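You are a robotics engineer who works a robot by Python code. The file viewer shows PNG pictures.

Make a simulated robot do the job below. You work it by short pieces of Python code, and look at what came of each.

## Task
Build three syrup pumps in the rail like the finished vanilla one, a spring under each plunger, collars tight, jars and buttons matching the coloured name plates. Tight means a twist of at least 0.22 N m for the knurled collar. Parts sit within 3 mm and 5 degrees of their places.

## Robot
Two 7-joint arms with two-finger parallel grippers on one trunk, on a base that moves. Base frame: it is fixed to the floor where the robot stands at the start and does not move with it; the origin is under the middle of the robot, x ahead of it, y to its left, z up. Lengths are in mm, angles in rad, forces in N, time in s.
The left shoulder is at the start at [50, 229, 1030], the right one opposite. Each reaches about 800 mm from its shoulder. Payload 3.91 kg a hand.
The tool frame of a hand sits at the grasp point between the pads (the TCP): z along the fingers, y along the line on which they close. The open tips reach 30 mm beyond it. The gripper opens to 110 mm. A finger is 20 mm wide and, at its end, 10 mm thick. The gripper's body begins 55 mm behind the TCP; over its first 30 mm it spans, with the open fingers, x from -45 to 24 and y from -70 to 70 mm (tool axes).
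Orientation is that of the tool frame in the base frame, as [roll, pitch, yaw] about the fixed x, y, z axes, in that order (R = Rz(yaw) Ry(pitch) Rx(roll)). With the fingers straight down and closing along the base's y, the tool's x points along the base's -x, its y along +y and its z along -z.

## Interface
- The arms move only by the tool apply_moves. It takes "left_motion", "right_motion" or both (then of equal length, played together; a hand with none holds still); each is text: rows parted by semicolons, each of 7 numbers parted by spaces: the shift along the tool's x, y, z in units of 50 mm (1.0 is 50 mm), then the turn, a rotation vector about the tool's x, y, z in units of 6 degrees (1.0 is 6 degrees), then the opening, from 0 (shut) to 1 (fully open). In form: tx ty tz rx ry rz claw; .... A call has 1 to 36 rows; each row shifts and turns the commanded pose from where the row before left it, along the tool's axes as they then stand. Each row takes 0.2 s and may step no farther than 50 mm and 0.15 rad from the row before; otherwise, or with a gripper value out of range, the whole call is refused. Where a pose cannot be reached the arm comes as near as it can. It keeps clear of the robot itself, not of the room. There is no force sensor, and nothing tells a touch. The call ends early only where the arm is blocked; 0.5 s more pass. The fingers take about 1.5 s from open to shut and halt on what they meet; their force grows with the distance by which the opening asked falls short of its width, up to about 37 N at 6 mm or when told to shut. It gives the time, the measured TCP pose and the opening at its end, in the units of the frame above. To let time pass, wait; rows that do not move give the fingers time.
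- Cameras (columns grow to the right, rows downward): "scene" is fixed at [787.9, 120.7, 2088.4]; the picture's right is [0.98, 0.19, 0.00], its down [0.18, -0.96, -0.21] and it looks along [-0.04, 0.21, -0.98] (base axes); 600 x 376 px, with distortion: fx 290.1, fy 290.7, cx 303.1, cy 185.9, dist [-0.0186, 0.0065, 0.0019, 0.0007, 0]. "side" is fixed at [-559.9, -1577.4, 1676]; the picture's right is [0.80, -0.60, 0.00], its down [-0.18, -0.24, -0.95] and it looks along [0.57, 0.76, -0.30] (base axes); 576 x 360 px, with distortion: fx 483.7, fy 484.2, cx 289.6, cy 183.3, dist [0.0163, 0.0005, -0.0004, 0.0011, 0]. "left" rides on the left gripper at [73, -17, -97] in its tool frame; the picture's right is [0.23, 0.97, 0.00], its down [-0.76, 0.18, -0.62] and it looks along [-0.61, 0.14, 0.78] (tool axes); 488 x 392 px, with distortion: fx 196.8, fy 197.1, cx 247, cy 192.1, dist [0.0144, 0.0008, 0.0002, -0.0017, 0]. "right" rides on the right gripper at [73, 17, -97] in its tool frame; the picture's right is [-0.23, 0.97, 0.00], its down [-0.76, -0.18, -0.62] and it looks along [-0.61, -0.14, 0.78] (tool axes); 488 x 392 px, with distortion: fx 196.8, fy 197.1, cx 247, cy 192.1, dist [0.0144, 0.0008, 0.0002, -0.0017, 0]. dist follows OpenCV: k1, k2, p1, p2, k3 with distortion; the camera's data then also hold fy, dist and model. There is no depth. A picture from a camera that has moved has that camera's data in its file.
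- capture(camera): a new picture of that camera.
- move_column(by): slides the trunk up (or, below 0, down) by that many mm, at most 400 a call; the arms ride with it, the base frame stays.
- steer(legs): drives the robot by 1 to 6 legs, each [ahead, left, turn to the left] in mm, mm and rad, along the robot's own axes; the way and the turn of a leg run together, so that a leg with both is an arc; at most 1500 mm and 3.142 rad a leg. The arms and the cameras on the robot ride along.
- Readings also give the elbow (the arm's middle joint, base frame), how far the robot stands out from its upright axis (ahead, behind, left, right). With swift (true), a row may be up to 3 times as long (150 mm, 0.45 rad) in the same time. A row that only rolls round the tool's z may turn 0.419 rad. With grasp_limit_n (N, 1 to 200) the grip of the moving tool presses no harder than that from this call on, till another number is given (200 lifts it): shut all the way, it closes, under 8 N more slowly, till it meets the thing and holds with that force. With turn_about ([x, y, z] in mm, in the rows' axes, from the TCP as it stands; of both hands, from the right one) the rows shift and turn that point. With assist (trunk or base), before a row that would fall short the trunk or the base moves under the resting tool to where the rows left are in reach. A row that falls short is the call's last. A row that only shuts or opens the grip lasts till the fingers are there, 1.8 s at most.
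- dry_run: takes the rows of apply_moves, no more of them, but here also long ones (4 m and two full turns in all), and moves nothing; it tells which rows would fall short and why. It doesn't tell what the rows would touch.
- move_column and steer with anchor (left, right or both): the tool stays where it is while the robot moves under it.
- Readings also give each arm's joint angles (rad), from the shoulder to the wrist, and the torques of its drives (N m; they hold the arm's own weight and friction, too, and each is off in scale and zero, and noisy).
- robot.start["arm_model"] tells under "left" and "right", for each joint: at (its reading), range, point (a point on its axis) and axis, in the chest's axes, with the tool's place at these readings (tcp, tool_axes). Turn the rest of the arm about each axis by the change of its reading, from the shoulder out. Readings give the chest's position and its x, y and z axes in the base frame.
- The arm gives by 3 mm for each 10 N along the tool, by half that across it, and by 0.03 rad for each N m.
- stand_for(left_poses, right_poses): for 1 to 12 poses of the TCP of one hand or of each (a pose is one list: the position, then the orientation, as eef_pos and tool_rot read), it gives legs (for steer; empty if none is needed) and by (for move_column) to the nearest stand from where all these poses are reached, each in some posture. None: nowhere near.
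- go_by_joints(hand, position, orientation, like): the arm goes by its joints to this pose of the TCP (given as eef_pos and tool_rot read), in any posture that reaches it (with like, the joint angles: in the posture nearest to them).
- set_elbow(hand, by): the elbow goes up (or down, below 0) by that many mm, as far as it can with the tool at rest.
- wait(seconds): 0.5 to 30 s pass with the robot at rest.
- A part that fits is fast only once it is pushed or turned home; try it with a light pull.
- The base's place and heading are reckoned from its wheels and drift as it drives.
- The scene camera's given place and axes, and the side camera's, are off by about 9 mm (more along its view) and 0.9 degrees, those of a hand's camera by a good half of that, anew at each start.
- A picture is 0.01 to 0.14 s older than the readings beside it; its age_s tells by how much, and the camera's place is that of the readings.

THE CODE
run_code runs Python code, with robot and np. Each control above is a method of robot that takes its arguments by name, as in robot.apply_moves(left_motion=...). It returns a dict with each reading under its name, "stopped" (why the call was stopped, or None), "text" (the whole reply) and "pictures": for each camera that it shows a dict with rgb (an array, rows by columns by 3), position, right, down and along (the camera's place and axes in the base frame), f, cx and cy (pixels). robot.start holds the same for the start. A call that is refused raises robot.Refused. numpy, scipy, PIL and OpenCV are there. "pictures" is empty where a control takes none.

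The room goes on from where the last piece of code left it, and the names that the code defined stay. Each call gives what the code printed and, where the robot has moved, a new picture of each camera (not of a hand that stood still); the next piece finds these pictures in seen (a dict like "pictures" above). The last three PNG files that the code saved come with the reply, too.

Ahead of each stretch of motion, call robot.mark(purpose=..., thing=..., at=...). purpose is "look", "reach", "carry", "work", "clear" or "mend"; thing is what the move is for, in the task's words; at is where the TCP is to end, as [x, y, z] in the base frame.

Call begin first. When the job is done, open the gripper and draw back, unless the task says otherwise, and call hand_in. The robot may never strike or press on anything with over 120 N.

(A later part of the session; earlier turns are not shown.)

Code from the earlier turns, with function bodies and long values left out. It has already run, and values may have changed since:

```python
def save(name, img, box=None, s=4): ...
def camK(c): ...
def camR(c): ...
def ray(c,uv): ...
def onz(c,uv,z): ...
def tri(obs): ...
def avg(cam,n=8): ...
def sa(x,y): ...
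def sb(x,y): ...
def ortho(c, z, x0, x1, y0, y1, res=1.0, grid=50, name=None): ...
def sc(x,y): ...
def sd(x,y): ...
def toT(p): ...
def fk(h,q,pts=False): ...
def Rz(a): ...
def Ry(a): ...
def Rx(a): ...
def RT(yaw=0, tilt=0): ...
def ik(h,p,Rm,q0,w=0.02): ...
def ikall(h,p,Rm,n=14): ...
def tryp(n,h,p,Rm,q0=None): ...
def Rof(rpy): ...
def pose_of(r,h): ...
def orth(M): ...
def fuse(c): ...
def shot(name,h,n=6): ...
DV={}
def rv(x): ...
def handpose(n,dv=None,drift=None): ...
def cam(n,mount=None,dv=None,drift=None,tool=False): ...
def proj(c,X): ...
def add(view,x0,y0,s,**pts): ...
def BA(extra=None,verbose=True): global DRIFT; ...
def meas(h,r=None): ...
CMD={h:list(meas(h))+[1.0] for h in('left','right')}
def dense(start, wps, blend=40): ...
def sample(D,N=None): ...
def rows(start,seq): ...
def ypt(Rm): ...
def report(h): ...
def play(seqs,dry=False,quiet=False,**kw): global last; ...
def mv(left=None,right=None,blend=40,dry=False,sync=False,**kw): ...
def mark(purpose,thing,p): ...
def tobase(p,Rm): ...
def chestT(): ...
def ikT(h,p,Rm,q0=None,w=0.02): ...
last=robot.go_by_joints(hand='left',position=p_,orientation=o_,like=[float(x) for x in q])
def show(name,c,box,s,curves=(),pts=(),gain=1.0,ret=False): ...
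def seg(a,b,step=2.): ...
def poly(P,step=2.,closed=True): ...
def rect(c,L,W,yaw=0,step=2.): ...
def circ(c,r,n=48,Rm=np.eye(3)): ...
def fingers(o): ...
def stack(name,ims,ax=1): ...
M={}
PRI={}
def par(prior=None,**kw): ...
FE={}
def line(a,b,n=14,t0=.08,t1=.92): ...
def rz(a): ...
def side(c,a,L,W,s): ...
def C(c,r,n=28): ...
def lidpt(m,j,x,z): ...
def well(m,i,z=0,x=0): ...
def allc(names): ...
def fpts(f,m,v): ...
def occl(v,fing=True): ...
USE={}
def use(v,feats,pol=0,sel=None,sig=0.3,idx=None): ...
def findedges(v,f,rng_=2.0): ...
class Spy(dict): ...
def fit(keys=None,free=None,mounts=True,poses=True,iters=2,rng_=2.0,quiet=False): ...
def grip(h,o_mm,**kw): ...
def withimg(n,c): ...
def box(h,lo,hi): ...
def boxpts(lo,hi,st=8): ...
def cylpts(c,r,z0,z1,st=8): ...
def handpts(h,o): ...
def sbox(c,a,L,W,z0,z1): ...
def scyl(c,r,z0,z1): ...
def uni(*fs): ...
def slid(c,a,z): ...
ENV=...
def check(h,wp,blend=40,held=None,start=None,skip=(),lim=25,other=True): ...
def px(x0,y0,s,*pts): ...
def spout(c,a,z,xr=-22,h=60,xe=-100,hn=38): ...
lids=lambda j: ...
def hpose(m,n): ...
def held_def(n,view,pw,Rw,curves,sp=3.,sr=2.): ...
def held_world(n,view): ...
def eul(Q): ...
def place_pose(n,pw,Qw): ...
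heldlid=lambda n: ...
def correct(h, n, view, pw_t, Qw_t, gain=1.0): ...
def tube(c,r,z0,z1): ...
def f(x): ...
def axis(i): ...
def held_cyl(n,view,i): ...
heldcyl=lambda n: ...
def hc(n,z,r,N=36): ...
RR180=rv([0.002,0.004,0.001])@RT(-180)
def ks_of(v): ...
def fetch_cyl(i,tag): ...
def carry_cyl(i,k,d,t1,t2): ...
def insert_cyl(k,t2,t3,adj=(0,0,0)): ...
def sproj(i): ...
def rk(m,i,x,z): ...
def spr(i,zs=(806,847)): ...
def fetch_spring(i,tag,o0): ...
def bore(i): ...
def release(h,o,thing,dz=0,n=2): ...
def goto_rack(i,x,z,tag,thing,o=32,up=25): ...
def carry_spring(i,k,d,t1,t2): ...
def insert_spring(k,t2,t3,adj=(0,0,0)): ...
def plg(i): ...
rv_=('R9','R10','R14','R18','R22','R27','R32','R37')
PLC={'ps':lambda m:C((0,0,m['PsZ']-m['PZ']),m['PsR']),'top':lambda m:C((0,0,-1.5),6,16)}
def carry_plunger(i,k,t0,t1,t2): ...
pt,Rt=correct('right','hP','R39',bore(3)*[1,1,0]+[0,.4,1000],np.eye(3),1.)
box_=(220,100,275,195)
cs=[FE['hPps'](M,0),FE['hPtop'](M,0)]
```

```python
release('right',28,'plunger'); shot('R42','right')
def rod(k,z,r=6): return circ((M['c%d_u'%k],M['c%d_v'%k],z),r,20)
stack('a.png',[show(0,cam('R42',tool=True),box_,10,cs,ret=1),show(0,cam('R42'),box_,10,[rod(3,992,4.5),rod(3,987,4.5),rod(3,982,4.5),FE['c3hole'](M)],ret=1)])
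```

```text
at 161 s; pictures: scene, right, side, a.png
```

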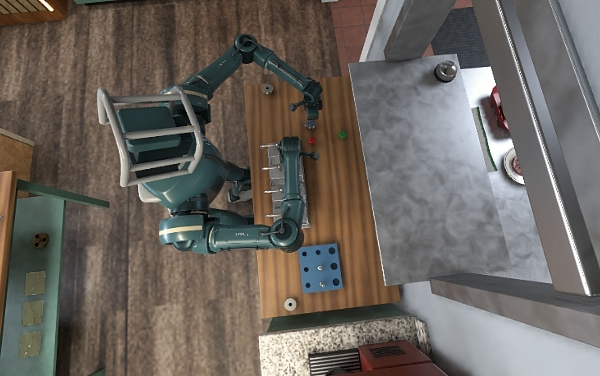

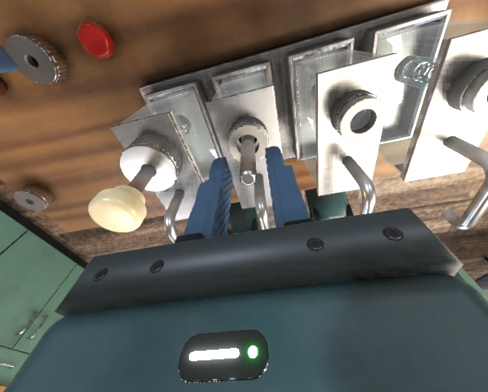

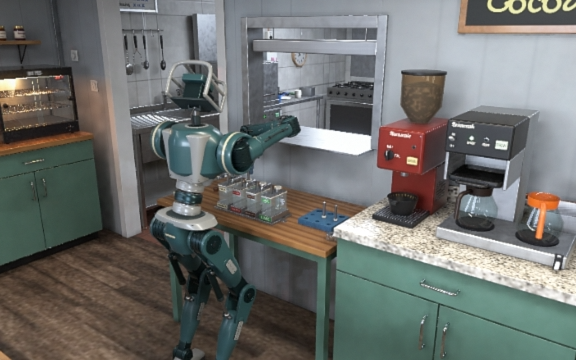

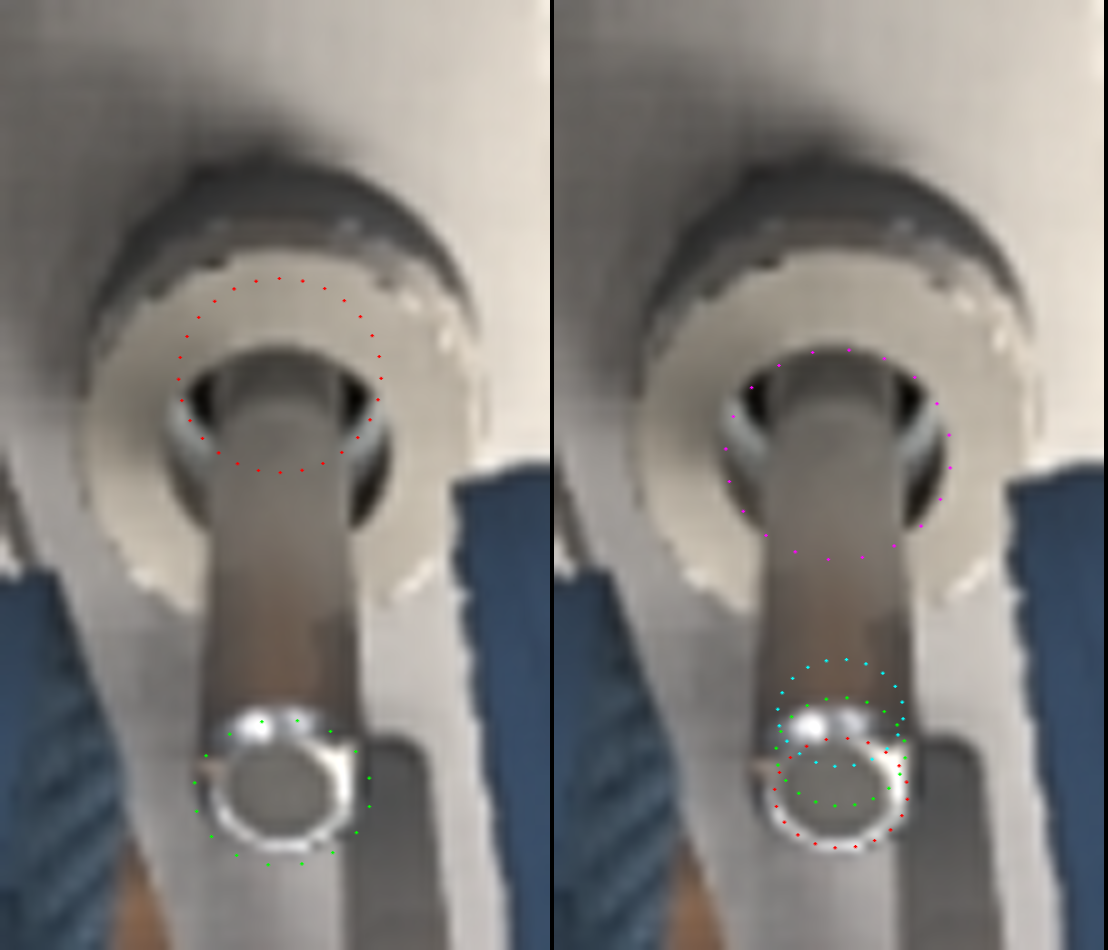

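```python
ENV['r3']=scyl(bore(3),6,940,992)
def goto_plunger(i,tag):
    p=CMD['right'][0].copy(); g=rk(M,i,-60,894)-[.2,.1,.9]
    wr=[(p+[0,0,34],None),(np.array([p[0]+25,p[1]-50,1042]),None),(np.array([g[0]-8,g[1]+70,1000]),RR180,28),(g+[0,4,66],None),(g+[0,0,30],None),(g,None,None,18)]
    check('right',wr,30,lim=7.5); mark('reach','plunger',g)
    mv(right=wr,blend=30); shot(tag,'right')
    use(tag,'rh1 rh2 rh3',-1); use(tag,' '.join('sh%d'%j for j in(1,2,3) if j!=i),-1); fit(ks_of(tag),free=[],mounts=False,quiet=True)
    d=rk(M,i,-60,894)-handpose(tag)[0]; print('offset',d); return d
def carry_plunger(i,k,t0,t1,t2):
    hp,hR=handpose(t0); d=rk(M,i,-60,894)-hp
    pr=CMD['right'][0]+d*.9; R_=CMD['right'][1]
    play({'right':[(pr,R_,23/110),(pr,R_,0)]},grasp_limit_n=25); shot(t1,'right')
    use(t1,'rh1 rh2 rh3',-1); use(t1,' '.join('sh%d'%j for j in(1,2,3) if j!=i),-1); fit(ks_of(t1),free=[],mounts=False,quiet=True)
    fr=held_def('hP',t1,rk(M,i,-60,M['PZ']),np.eye(3),PLC,sp=.5); print('in hand',hpose(M,'hP')[0]); PRI['hPz']=(M['hPz'],.2)
    use(t1,'hPps',1,'near'); fit([(t1,'hPps')],free=fr[:3],mounts=False,poses=False); USE.pop((t1,'hPps'))
    if not 8<last['right_opening']<14: print('grip?'); return
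    pt,Rt=place_pose('hP',bore(k)+[0,0,96+14],np.eye(3)); pt-=[-.7,0,-.3]; g=CMD['right'][0]
    wr=[(g+[0,0,50],None,None,28),(np.array([g[0]-5,min(g[1]+90,-60),1030]),None),(pt+[30,-55,24],None),(pt+[0,0,14],Rt),(pt,None,None,20)]
    t_,Q=hpose(M,'hP'); ENV.pop('pl%d'%i); check('right',wr,35,t_+np.vstack([cylpts((0,0),9.5,-100,-70),cylpts((0,0),6,-70,0)])@Q.T,lim=12,skip=('rack','table'))
    mark('carry','plunger',pt); mv(right=wr,blend=35); shot(t2,'right')
    for j in(1,2,3):
        use(t2,'k%dB'%j,0,sig=.6)
    use(t2,'c%dhole'%k,-1,sig=.15,idx=[17,18,19,0,1,2,15,16]); use(t2,'red',0,'far',.5); use(t2,'vbtn',1,'far',.5)
    use(t2,'c%dtop'%k,0,sig=.25,idx=[3,4,5,6,7,8,19,20,21,22,23,24])
    fit(ks_of(t2),free=[],mounts=False); print(DV[t2])
    pw,Qw=held_world('hP',t2); print('bottom',pw+Qw@[0,0,-96],'bore',bore(k))
    box_=(220,100,275,195); cs=[FE['hPps'](M,0),FE['hPtop'](M,0),hc('hP',-96,M['PsR'])]
    stack('a.png',[show(0,cam(t1,tool=True),box_,10,cs,ret=1),show(0,cam(t2,tool=True),box_,10,cs,ret=1),show(0,cam(t2),box_,10,allc(['c%dhole'%k,'c%dtop'%k]),ret=1)])
d=goto_plunger(2,'R43')
if np.abs(d).max()<3: carry_plunger(2,2,'R43','R44','R45')
```

```text
('fing', 'r3') 7.2 [ 783.  231. 1002.]
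   ('fing', 'pl2') 7.5 [ 855. -188.  895.]
t 164.6 16 rows
right at [ 856.1 -187.2  893.6] yaw/tilt/roll [-179.63    0.06   -0.03] err [1.  0.7 0.5] [-1. -3.  6.] open 27.7 q [1.667, 1.141, -2.007, 1.614, -1.543, 1.222, 0.468] tq [10.94, -1.7, 7.37, 0.03, -0.05, -0.14, -0.13] elbow [ 593. -298. 1184.]


offset [-0.41  0.3  -0.01]
t 166.2 2 rows
right at [ 854.6 -187.2  894.1] yaw/tilt/roll [-179.63    0.06   -0.03] err [-0.1  0.4  1. ] [-1. -3.  6.] open 10.7 q [1.667, 1.143, -2.007, 1.618, -1.546, 1.222, 0.469] tq [11.11, -1.67, 7.79, 0.24, 0.04, -0.1, -0.17] elbow [ 596. -301. 1185.]


in hand [ 0.43 -0.26  8.04]
hPx=0.62(0.2) hPy=0.02(0.2) hPz=8.06(0.2)
R44:hPps 13 0.01/0.08
   ('held', 'c2') 11.9 [ 781.  134. 1059.]
t 170.0 13 rows
right at [ 780.8  134.2 1060.2] yaw/tilt/roll [-179.63    0.06   -0.03] err [-0.7 -0.2  1.3] [ 0. -1. -1.] open 10.7 q [1.976, 0.504, -1.799, 1.943, -1.248, 1.422, 1.384] tq [12.57, -1.17, 7.75, -1.99, -0.08, -0.1, -0.14] elbow [ 708. -155. 1286.]

R45:k1B 10 0.28/0.14 | R45:k2B 10 0.16/0.21 | R45:k3B 8 -0.74/0.13 | R45:c2hole 5 0.03/0.03 | R45:red 15 -0.24/0.17 | R45:vbtn 15 -0.15/0.11 | R45:c2top 10 0.83/0.28
[ 0.12 -0.17 -0.33 -0.62  0.21  0.82]
bottom [780.57 133.89 955.69] bore [781.34 134.44 940.57]
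at 170 s; pictures: scene, right, side, a.png
```

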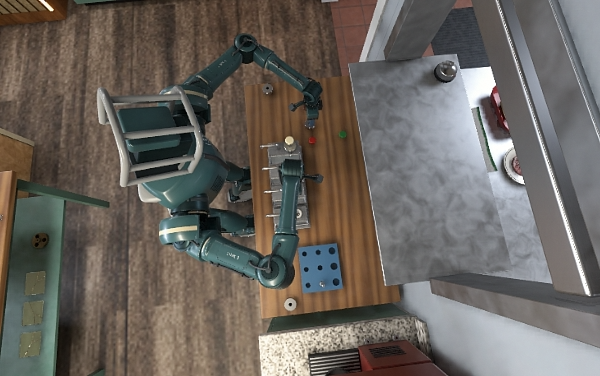

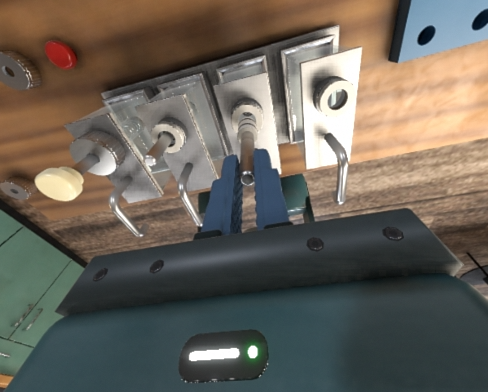

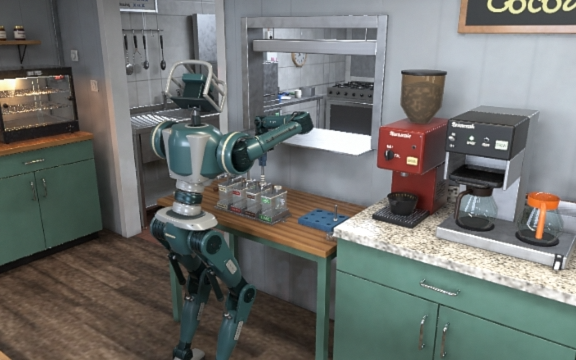

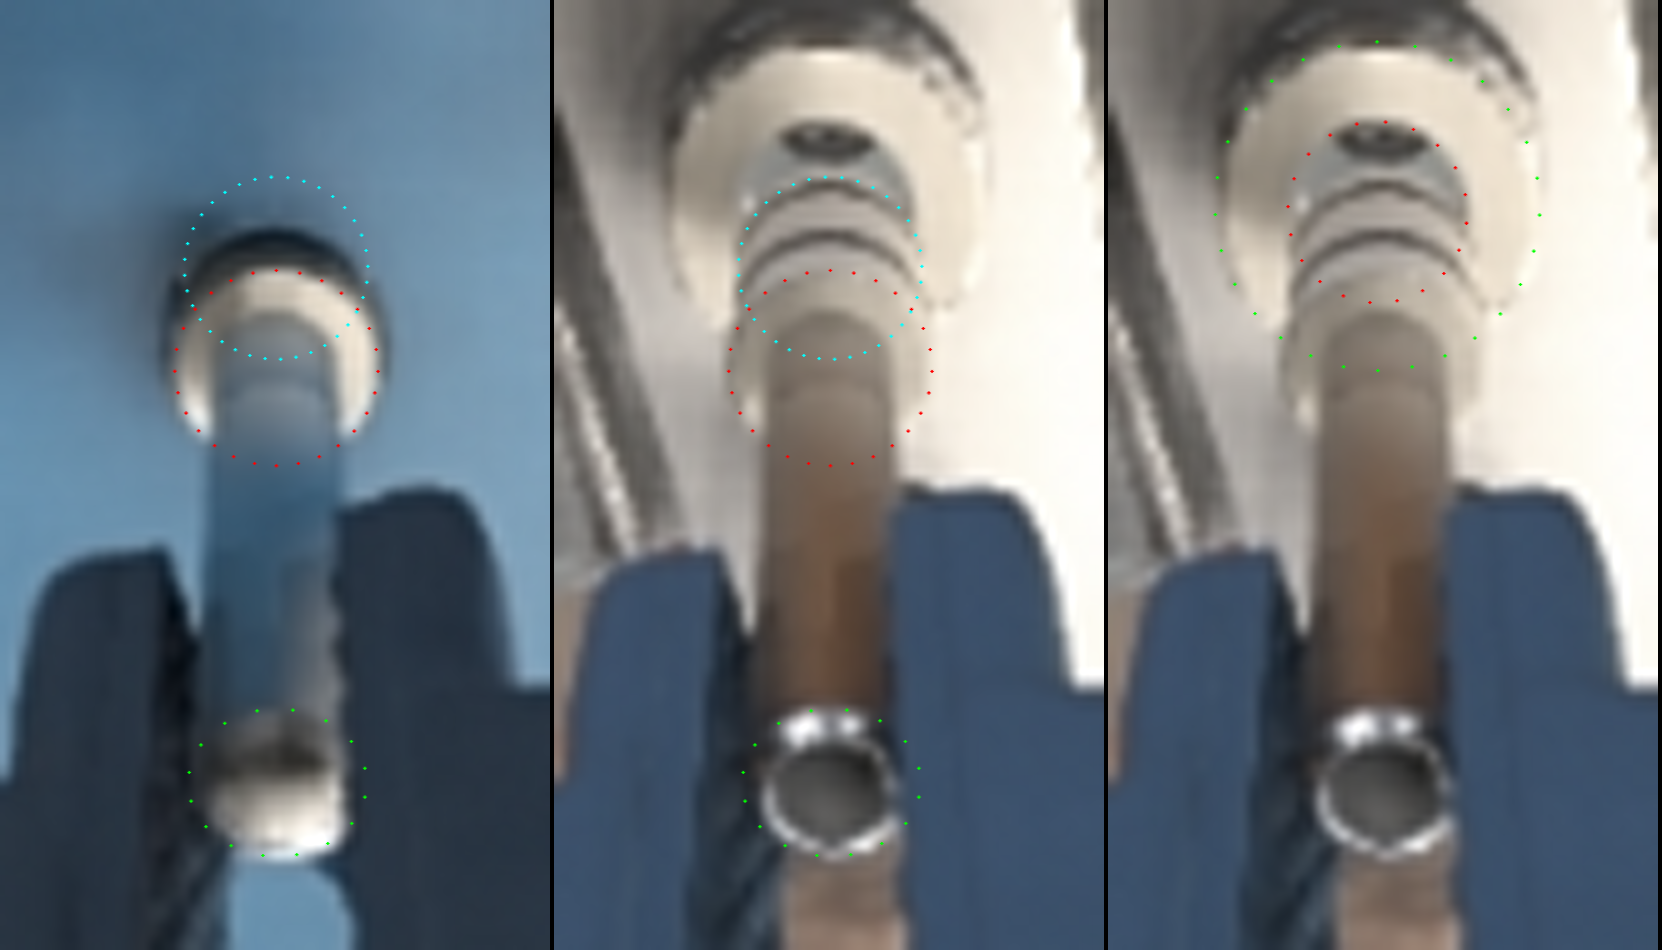

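```python
pt,Rt=correct('right','hP','R45',bore(2)*np.array([1,1,0])+np.array([0,-.3,1000]),np.eye(3),1.)
print(pt,ypt(Rt))
mark('carry','plunger',pt)
mv(right=[(pt+np.array([0,0,45]),Rt,None,4),(pt+np.array([0,0,24]),None,None,8)],blend=2)
report('right')
import inspect
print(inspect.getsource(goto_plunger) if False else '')
```

```text
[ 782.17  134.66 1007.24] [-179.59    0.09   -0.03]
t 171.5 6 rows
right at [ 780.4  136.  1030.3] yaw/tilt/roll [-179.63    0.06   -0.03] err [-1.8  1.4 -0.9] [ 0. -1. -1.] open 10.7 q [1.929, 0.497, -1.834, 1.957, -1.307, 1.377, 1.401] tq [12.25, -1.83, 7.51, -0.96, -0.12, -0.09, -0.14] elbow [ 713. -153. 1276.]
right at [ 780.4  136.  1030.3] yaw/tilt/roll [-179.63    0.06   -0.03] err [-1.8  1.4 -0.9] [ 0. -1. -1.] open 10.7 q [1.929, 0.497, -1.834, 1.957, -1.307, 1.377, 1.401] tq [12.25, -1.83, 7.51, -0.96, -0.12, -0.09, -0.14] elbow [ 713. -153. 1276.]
at 172 s; pictures: scene, right, side
```

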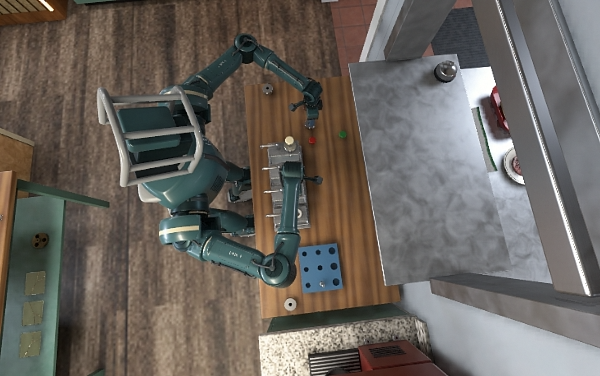

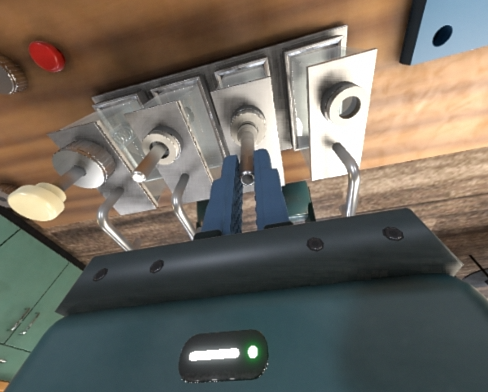

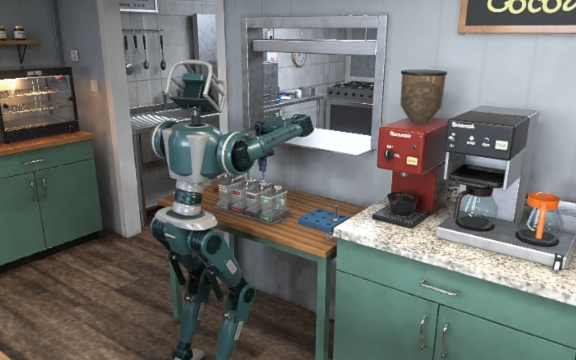

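```python
shot('R45b','right')
print(held_world('hP','R45b'))
show('a.png',cam('R45b'),(200,80,300,200),8,[])
report('right')
```

```text
(array([ 780.76,  135.48, 1023.01]), array([[ 1., -0.,  0.],
       [ 0.,  1.,  0.],
       [-0., -0.,  1.]]))
right at [ 780.4  136.  1030.3] yaw/tilt/roll [-179.63    0.06   -0.03] err [-1.8  1.4 -0.9] [ 0. -1. -1.] open 10.7 q [1.929, 0.497, -1.834, 1.957, -1.307, 1.377, 1.401] tq [12.25, -1.83, 7.51, -0.96, -0.12, -0.09, -0.14] elbow [ 713. -153. 1276.]
at 172 s; pictures: a.png
```

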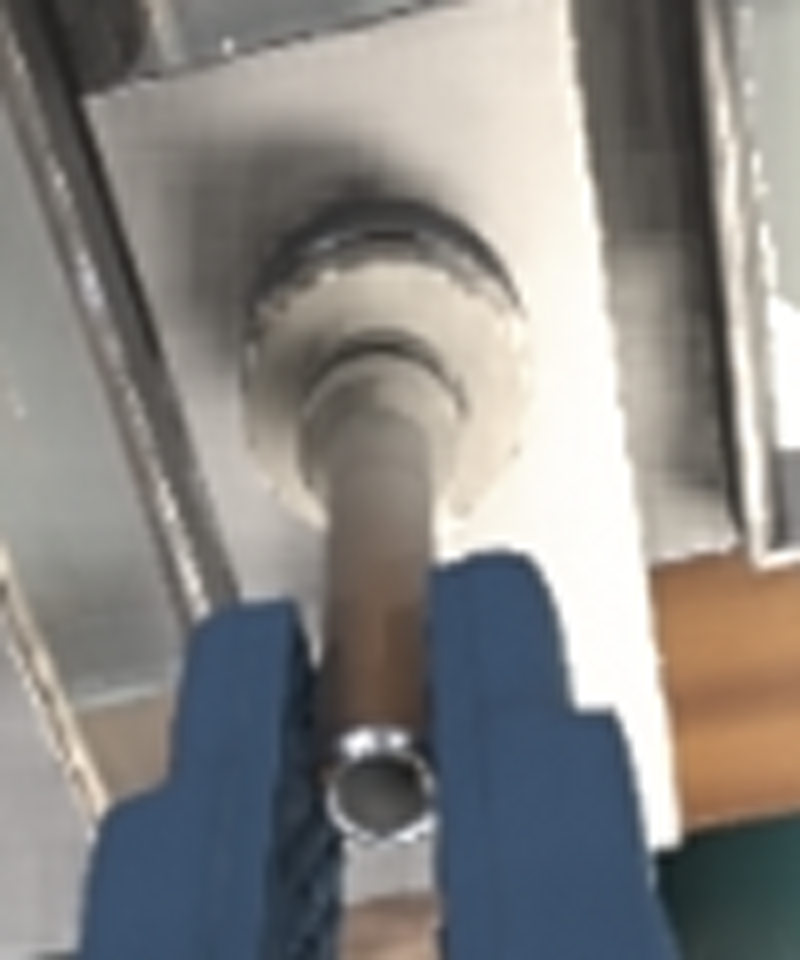

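```python
mv(right=[(pt+np.array([0,0,5]),None,None,18),(pt+np.array([0,0,-6.5]),None,None,8)],blend=2)
shot('R45c','right')
print(held_world('hP','R45c'))
show('a.png',cam('R45c'),(180,60,320,220),6,[])
```

```text
t 172.6 4 rows
right at [ 780.7  135.3 1001. ] yaw/tilt/roll [-179.63    0.06   -0.03] err [-1.5  0.6  0.3] [ 0. -1. -1.] open 10.7 q [1.876, 0.49, -1.873, 1.967, -1.375, 1.33, 1.421] tq [12.06, -1.19, 7.7, -0.66, -0.14, -0.11, -0.2] elbow [ 717. -149. 1260.]
(array([780.24, 134.72, 993.58]), array([[ 1.,  0.,  0.],
       [-0.,  1.,  0.],
       [-0., -0.,  1.]]))
at 173 s; pictures: scene, right, side, a.png
```

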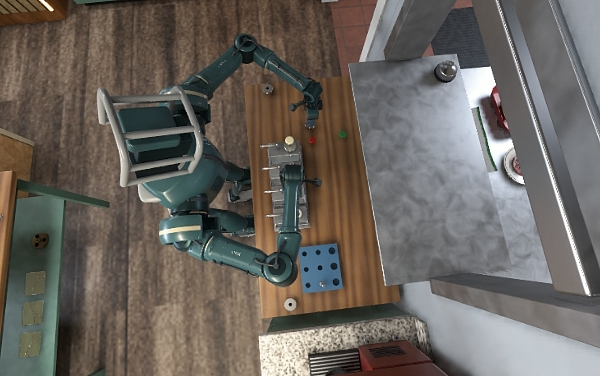

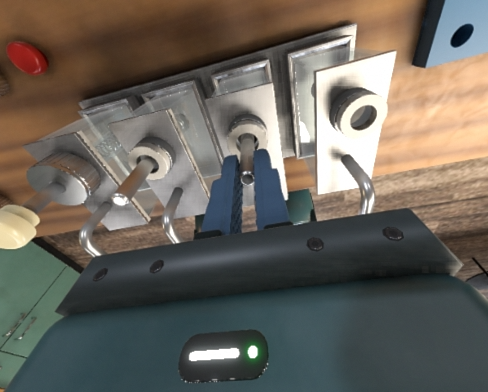

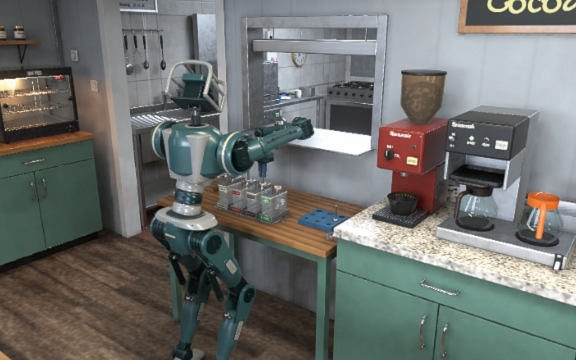

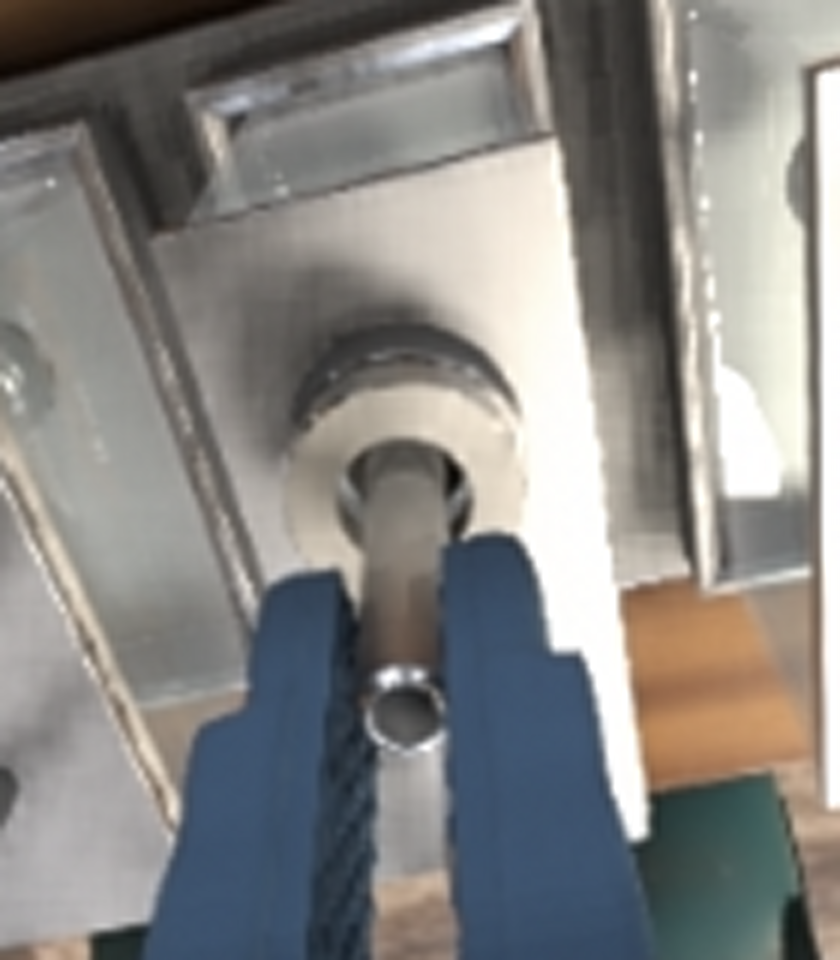

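```python
release('right',28,'plunger')
ENV['r2']=scyl(bore(2),6,940,992)
d=goto_plunger(3,'R46')
print(d)
```

```text
('fing', 'pl3') 7.4 [ 856. -253.  894.]
t 177.1 15 rows
right at [ 855.2 -253.2  894.3] yaw/tilt/roll [-179.63    0.17   -0.03] err [-0.4 -0.3  1.2] [-1. -1.  6.] open 27.7 q [1.684, 1.201, -2.047, 1.475, -1.491, 1.21, 0.258] tq [11.12, -1.8, 7.55, -0.61, -0.06, -0.1, -0.13] elbow [ 582. -308. 1189.]


offset [ 0.42  0.83 -0.24]
[ 0.42  0.83 -0.24]
at 177 s; pictures: scene, right, side
```

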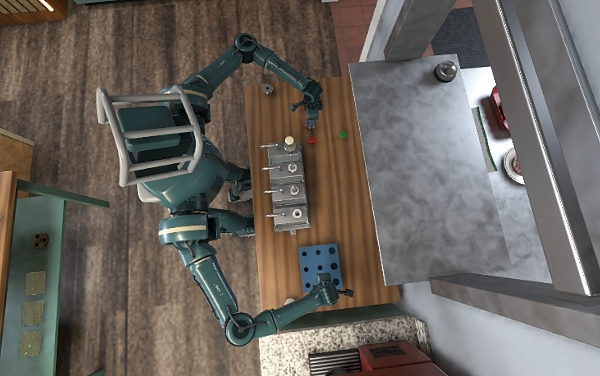

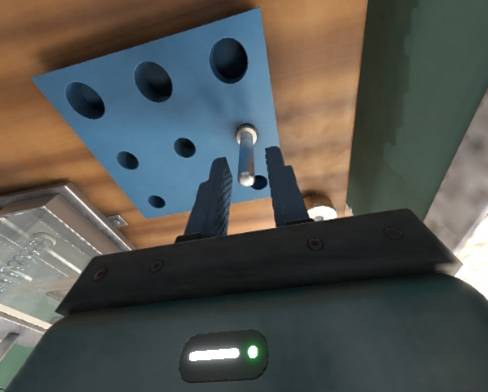

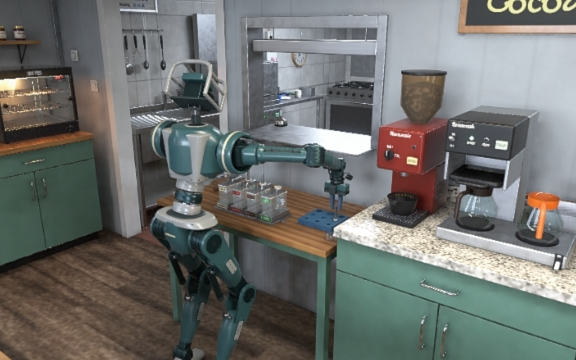

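```python
carry_plunger(3,1,'R46','R47','R48')
```

```text
t 178.7 2 rows
right at [ 856.  -253.2  894.8] yaw/tilt/roll [-179.63    0.06   -0.03] err [ 0.  -1.   1.9] [-1. -3.  6.] open 10.7 q [1.686, 1.201, -2.047, 1.478, -1.491, 1.21, 0.262] tq [10.8, -1.74, 7.62, -0.52, -0.05, -0.11, -0.19] elbow [ 582. -308. 1189.]


in hand [ 0.21 -0.    8.71]
hPx=0.05(0.2) hPy=0.11(0.2) hPz=8.70(0.2)
R47:hPps 13 0.01/0.09
   ('held', 'c1') 11.9 [ 782.   39. 1060.]
t 181.7 13 rows
right at [ 780.7   37.6 1061.1] yaw/tilt/roll [-179.63    0.06   -0.03] err [-1.  -1.   1.5] [ 1. -0. -1.] open 10.7 q [2.016, 0.81, -1.85, 2.061, -1.278, 1.477, 1.203] tq [11.51, -2.09, 7.05, -2.2, -0.08, -0.13, -0.2] elbow [ 661. -236. 1274.]

R48:k1B 10 0.91/0.13 | R48:k2B 10 0.41/0.21 | R48:k3B 8 0.12/0.60 | R48:c1hole 7 -0.02/0.18 | R48:red 4 -0.29/0.23 | R48:c1top 12 0.60/0.50
[-0.36  0.91  0.26  0.28  0.18 -0.44]
bottom [779.66  38.68 956.88] bore [781.01  38.52 940.57]
at 182 s; pictures: scene, right, side, a.png
```

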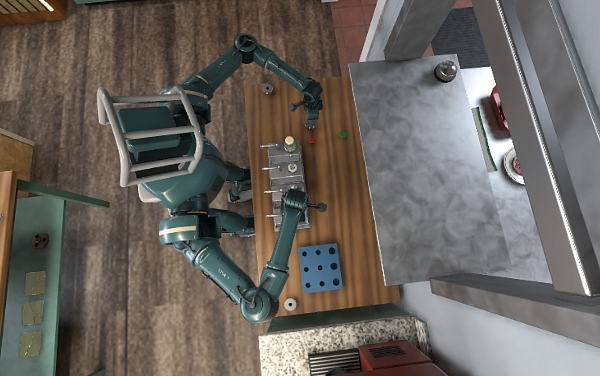

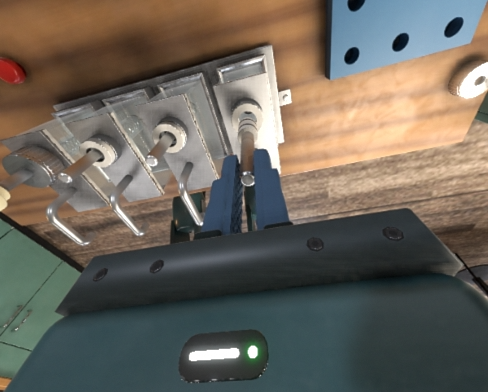

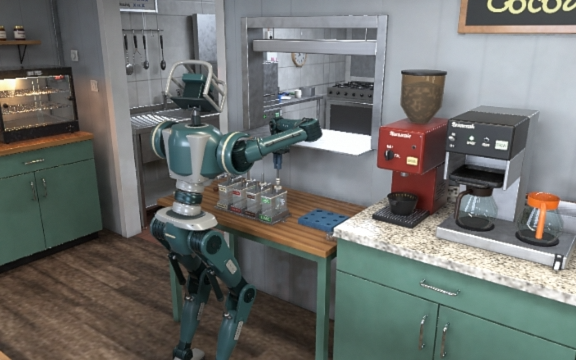

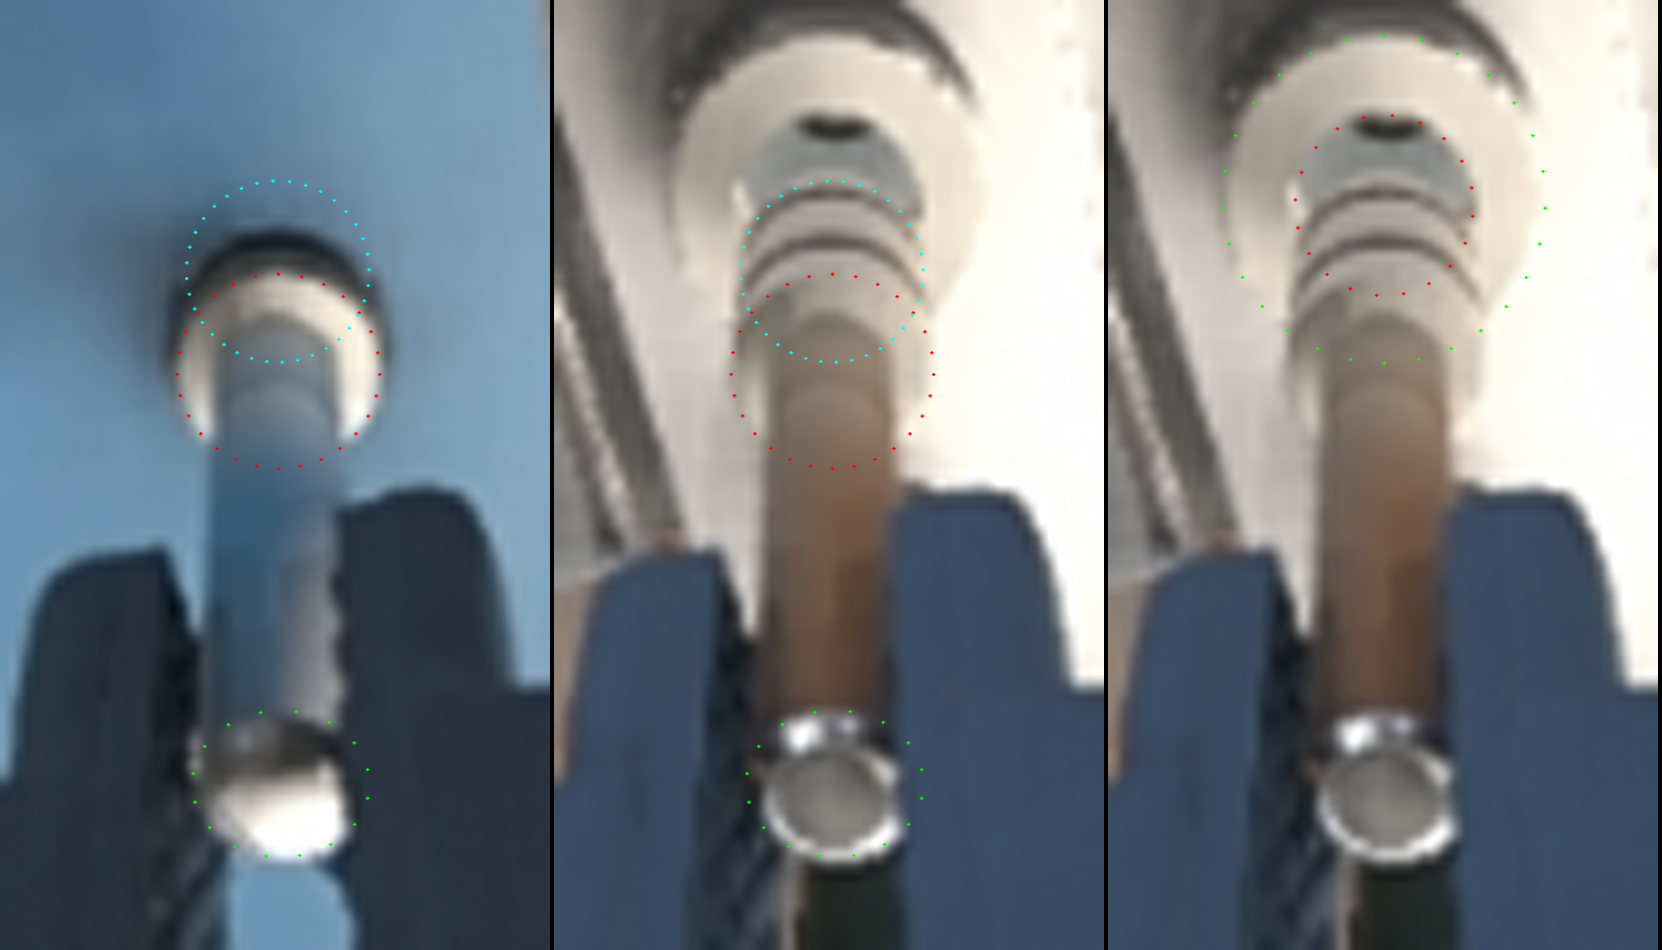

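```python
pt,Rt=correct('right','hP','R48',bore(1)*np.array([1,1,0])+np.array([-.2,-.1,1000]),np.eye(3),1.)
print(pt,ypt(Rt))
mark('carry','plunger',pt)
mv(right=[(pt+np.array([0,0,45]),Rt,None,4),(pt+np.array([0,0,24]),None,None,8)],blend=2)
shot('R48b','right')
print(held_world('hP','R48b'))
show('a.png',cam('R48b'),(200,80,300,200),7,[])
```

```text
[ 782.73   38.45 1006.69] [-179.52    0.02    0.06]
t 183.4 7 rows
right at [ 782.    38.5 1031. ] yaw/tilt/roll [-179.63    0.06    0.09] err [-0.8  0.1  0.3] [-1.  1. -2.] open 10.7 q [1.958, 0.81, -1.881, 2.075, -1.347, 1.426, 1.216] tq [11.03, -2.26, 7.38, -1.27, -0.02, -0.12, -0.19] elbow [ 664. -234. 1260.]
(array([ 781.47,   37.54, 1023.1 ]), array([[ 1.,  0.,  0.],
       [-0.,  1.,  0.],
       [-0., -0.,  1.]]))
at 183 s; pictures: scene, right, side, a.png
```

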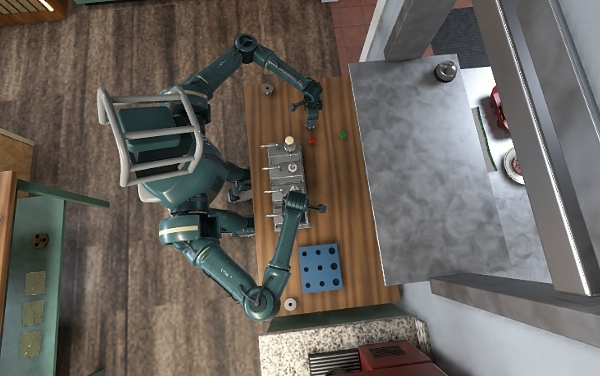

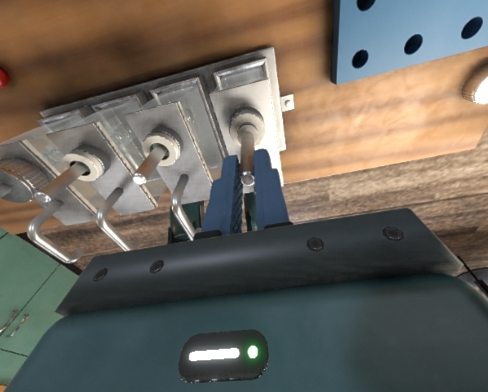

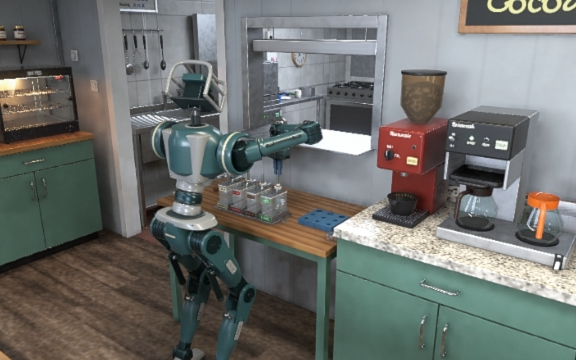

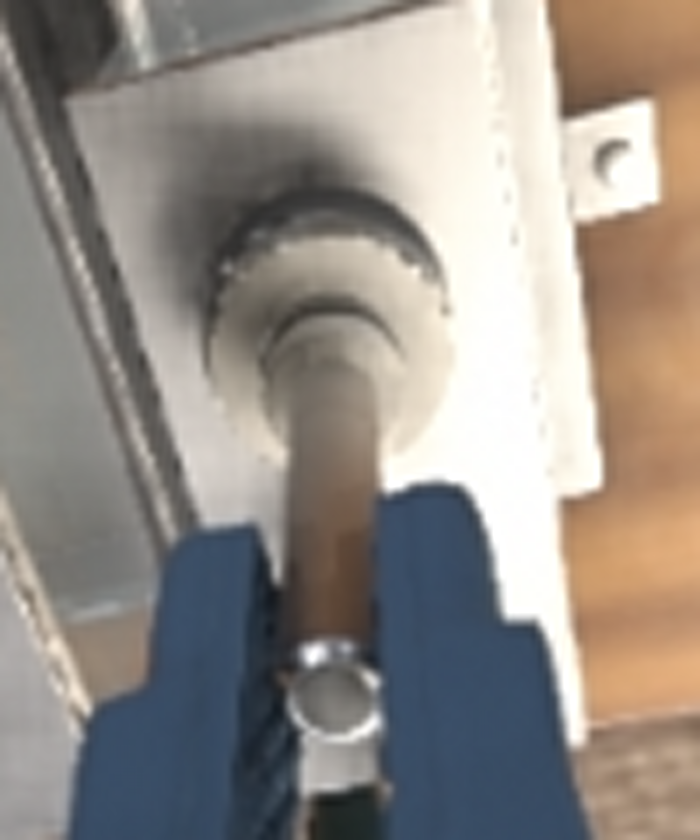

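```python
mv(right=[(pt+np.array([-.3,0,5]),None,None,18),(pt+np.array([-.3,0,-6.5]),None,None,8)],blend=2)
release('right',28,'plunger')
ENV['r1']=scyl(bore(1),6,940,992)
shot('R49','right')
show('a.png',cam('R49'),(0,40,320,240),4,[rod(k,992) if False else circ(bore(k)*np.array([1,1,0])+np.array([0,0,992]),6) for k in (1,2,3)])
print({k:(np.round(v,2)) for k,v in M.items() if k.startswith('col') or k.startswith('Col') or k.startswith('CL')} if isinstance(M,dict) else type(M))
print(list(FE.keys()))
print(list(ENV.keys()))
```

```text
t 184.5 4 rows
right at [780.7  37.6 999.7] yaw/tilt/roll [-179.63    0.17    0.09] err [-1.8 -0.8 -0.5] [-1.  3. -2.] open 10.7 q [1.908, 0.803, -1.936, 2.087, -1.421, 1.36, 1.234] tq [11.32, -2.03, 6.72, -1.07, -0.15, -0.19, -0.14] elbow [ 671. -232. 1254.]
{'colM_u': np.float64(885.26), 'colM_v': np.float64(480.62), 'colL_u': np.float64(696.29), 'colL_v': np.float64(686.37), 'colR_u': np.float64(713.54), 'colR_v': np.float64(-321.83)}
['chF', 'chL', 'chB', 'chR', 'liF', 'liL', 'liB', 'liR', 'ceF', 'ceL', 'ceB', 'ceR', 'lRF', 'lRL', 'lRB', 'lRR', 'lRhole', 'lRneck', 'lAF', 'lAL', 'lAB', 'lAR', 'lAhole', 'lAneck', 'lBF', 'lBL', 'lBB', 'lBR', 'lBhole', 'lBneck', 'colM', 'colMhole', 'colL', 'colLhole', 'colR', 'colRhole', 'red', 'green', 'brown', 'cy1', 'cy1hole', 'cy2', 'cy2hole', 'cy3', 'cy3hole', 'w1F', 'w1L', 'w1B', 'w1R', 'w2F', 'w2L', 'w2B', 'w2R', 'w3F', 'w3L', 'w3B', 'w3R', 'w4F', 'w4L', 'w4B', 'w4R', 'vlF', 'vlL', 'vlB', 'vlR', 'vcol', 'vbtn', 'fmfar', 'fmtip', 'fmend', 'fpfar', 'fptip', 'fpend', 'j1F', 'j1L', 'j1B', 'j1R', 'j2F', 'j2L', 'j2B', 'j2R', 'j3F', 'j3L', 'j3B', 'j3R', 'hRF', 'hRL', 'hRB', 'hRR', 'hRhole', 'k1F', 'k1L', 'k1B', 'k1R', 'k1hole', 'k1neck', 'k2F', 'k2L', 'k2B', 'k2R', 'k2hole', 'k2neck', 'k3F', 'k3L', 'k3B',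 'k3R', 'k3hole', 'k3neck', 'hBF', 'hBL', 'hBB', 'hBR', 'hBhole', 'hAF', 'hAL', 'hAB', 'hAR', 'hAhole', 'hCtop', 'hChole', 'rh1', 'pt1', 'rh2', 'pt2', 'rh3', 'pt3', 'rkF', 'rkL', 'rkB', 'rkR', 'c1top', 'c1hole', 'c2top', 'c2hole', 'c3top', 'c3hole', 'ps1', 'sh1', 'ps2', 'sh2', 'ps3', 'sh3', 'hPps', 'hPtop']
['shelf', 'table', 'rail', 'wall', 'van', 'j1', 'j2', 'rack', 'colM', 'colL', 'colR', 'red', 'green', 'brown', 'j3', 'l1', 'l3', 'l2', 'c1', 'c2', 'c3', 'r3', 'r2', 'r1']
at 185 s; pictures: scene, right, side, a.png
```

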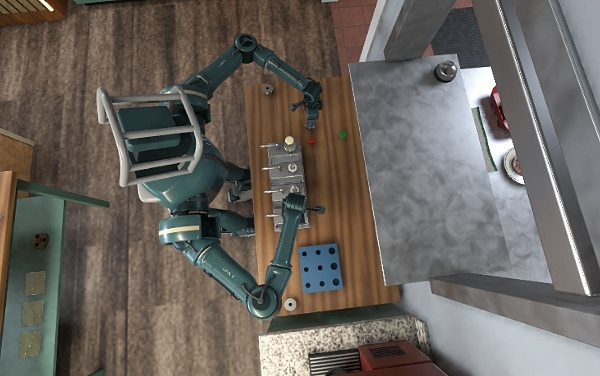

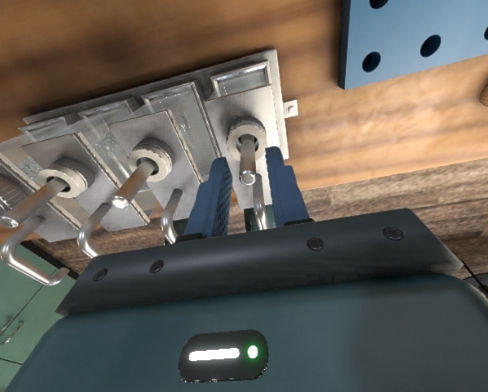

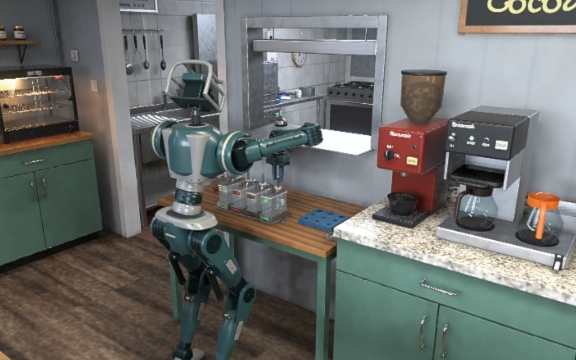

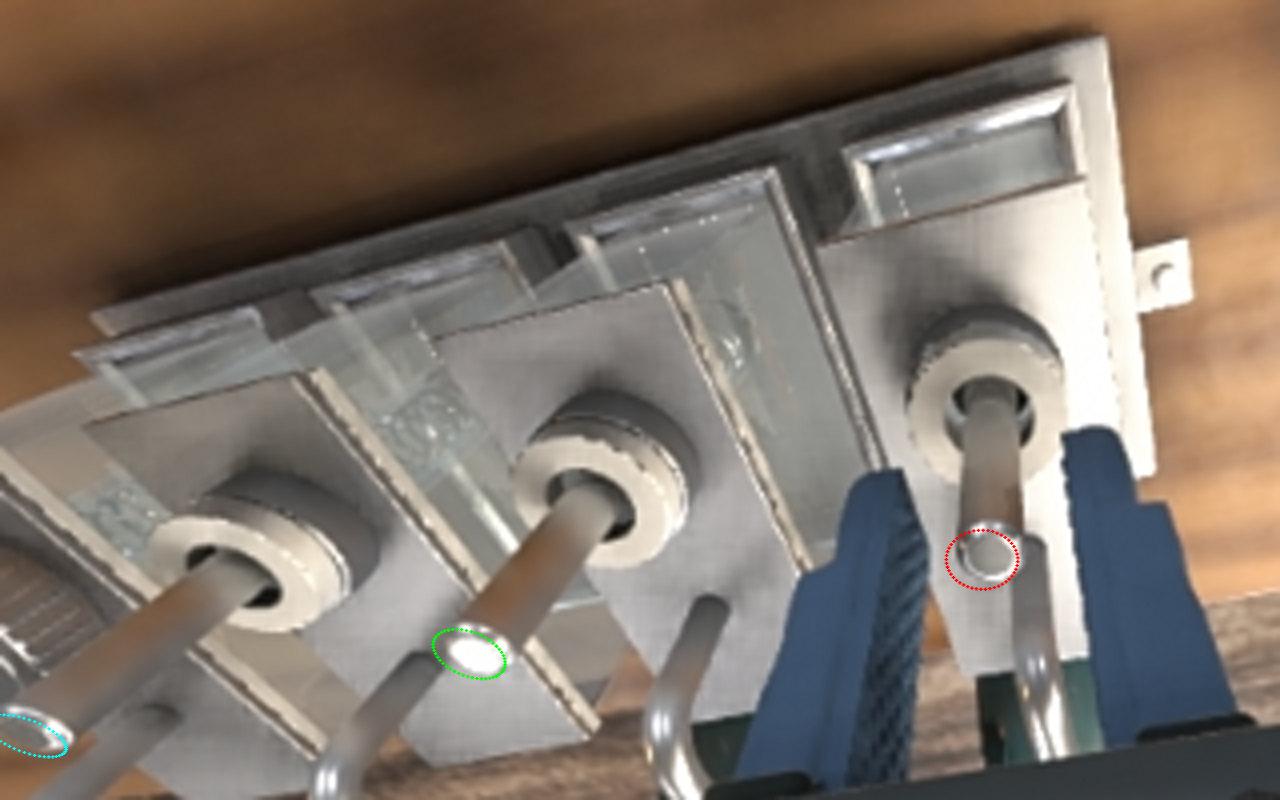

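```python
print({k:np.round(v,2) for k,v in M.items() if k in ('ColR','ColZ','colr','colz','CR','CZ','HR')})
print([k for k in M.keys() if not any(ch.isdigit() for ch in k)])
print(CMD['left'][0],ypt(CMD['left'][1]),CMD['left'][2]); print(CMD['right'][0],ypt(CMD['right'][1]))
cM=np.array([M['colM_u'],M['colM_v'],804.5]);cR=np.array([M['colR_u'],M['colR_v'],804.5]);cL=np.array([M['colL_u'],M['colL_v'],804.5])
GZ=14
p0=CMD['right'][0].copy()
wr=[(p0+[0,0,42],None,None,25),(np.array([745,-150,1010]),RT(-140),55,48),(cR+[0,0,85],RT(-90),68,48),(cR+[0,0,GZ],None,None,22)]
check('right',wr,blend=35,skip=('table',))
r=mv(right=wr,blend=35,dry=True)
print(r['text'] if isinstance(r,dict) else r)
q=np.array(last['right_joints']) if 'right_joints' in last else None
print(list(last.keys()))
```

```text
{'CR': np.float64(25.04), 'CZ': np.float64(804.55)}
['fw', 'ftip', 'fgap', 'JL', 'JW', 'JZ', 'LL', 'LW', 'LZ', 'NO', 'NZ', 'NRi', 'NRo', 'CR', 'CZ', 'Ch', 'BR', 'BZ', 'YR', 'Yi', 'YZ', 'KZ', 'ch_u', 'ch_v', 'ch_a', 'li_u', 'li_v', 'li_a', 'ce_u', 'ce_v', 'ce_a', 'lR_u', 'lR_v', 'lR_a', 'lA_u', 'lA_v', 'lA_a', 'lB_u', 'lB_v', 'lB_a', 'colM_u', 'colM_v', 'colL_u', 'colL_v', 'colR_u', 'colR_v', 'red_u', 'red_v', 'green_u', 'green_v', 'brown_u', 'brown_v', 'W_u', 'W_v', 'W_a', 'WP', 'WL', 'WW', 'WZ', 'VZ', 'VCZ', 'VBZ', 'JZW', 'hRx', 'hRy', 'hRz', 'hRrx', 'hRry', 'hRrz', 'hBx', 'hBy', 'hBz', 'hBrx', 'hBry', 'hBrz', 'hAx', 'hAy', 'hAz', 'hArx', 'hAry', 'hArz', 'hCx', 'hCy', 'hCz', 'hCrx', 'hCry', 'hCrz', 'K_u', 'K_v', 'K_a', 'KP', 'RH', 'PZ', 'PR', 'Kb', 'Kf', 'Kw', 'CTZ', 'hSx', 'hSy', 'hSz', 'hSrx', 'hSry', 'hSrz', 'PsZ', 'PsR', 'SH', 'hPx', 'hPy', 'hPz', 'hPrx', 'hPry', 'hPrz']
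[885.31 478.97 900.  ] [ 0. -0.  0.] 0.6
[ 782.43   38.45 1000.19] [-179.52    0.02    0.06]
   ('fing', 'r1') 7.9 [ 782.   38. 1001.]
   ('fing', 'colR') 8.2 [ 714. -322.  829.]
18 rows: every row is in reach
every row is in reach
['stopped', 'text', 'time', 'left_eef_pos', 'left_tool_rot', 'left_opening', 'left_joint angles', 'left_joint torques', 'left_elbow', 'right_eef_pos', 'right_tool_rot', 'right_opening', 'right_joint angles', 'right_joint torques', 'right_elbow', "right joints allow a turn about the tool's z of", 'trunk travel left (down, up)', 'robot x, y, heading', 'stands out', 'chest position', 'chest axes', 'pictures']
at 185 s; pictures: scene, side
```

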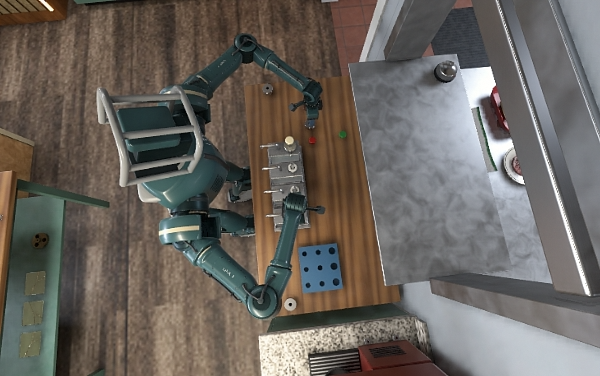

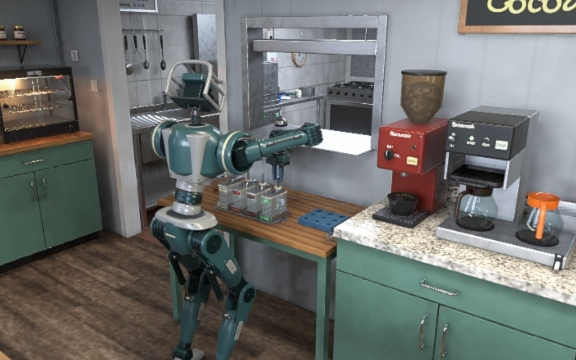

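```python
ims=[show(0,cam('R48'),(440,50,488,110),10,allc(['colR','colRhole']),ret=True),show(0,cam('R46'),(290,180,350,240),10,allc(['colR','colRhole']),ret=True)]
stack('a.png',ims)
wl=[(cM+[-.5,-1.8,GZ],None,None,20)]
check('left',wl,skip=('table',))
print(last["right joints allow a turn about the tool's z of"])
```

```text
('fing', 'colM') 6.6 [885. 479. 818.]
   ('fing', 'red') 18.3 [885. 479. 818.]
   ('fing', 'brown') 23.2 [885. 479. 818.]
[1.745, -4.189]
at 185 s; pictures: a.png
```

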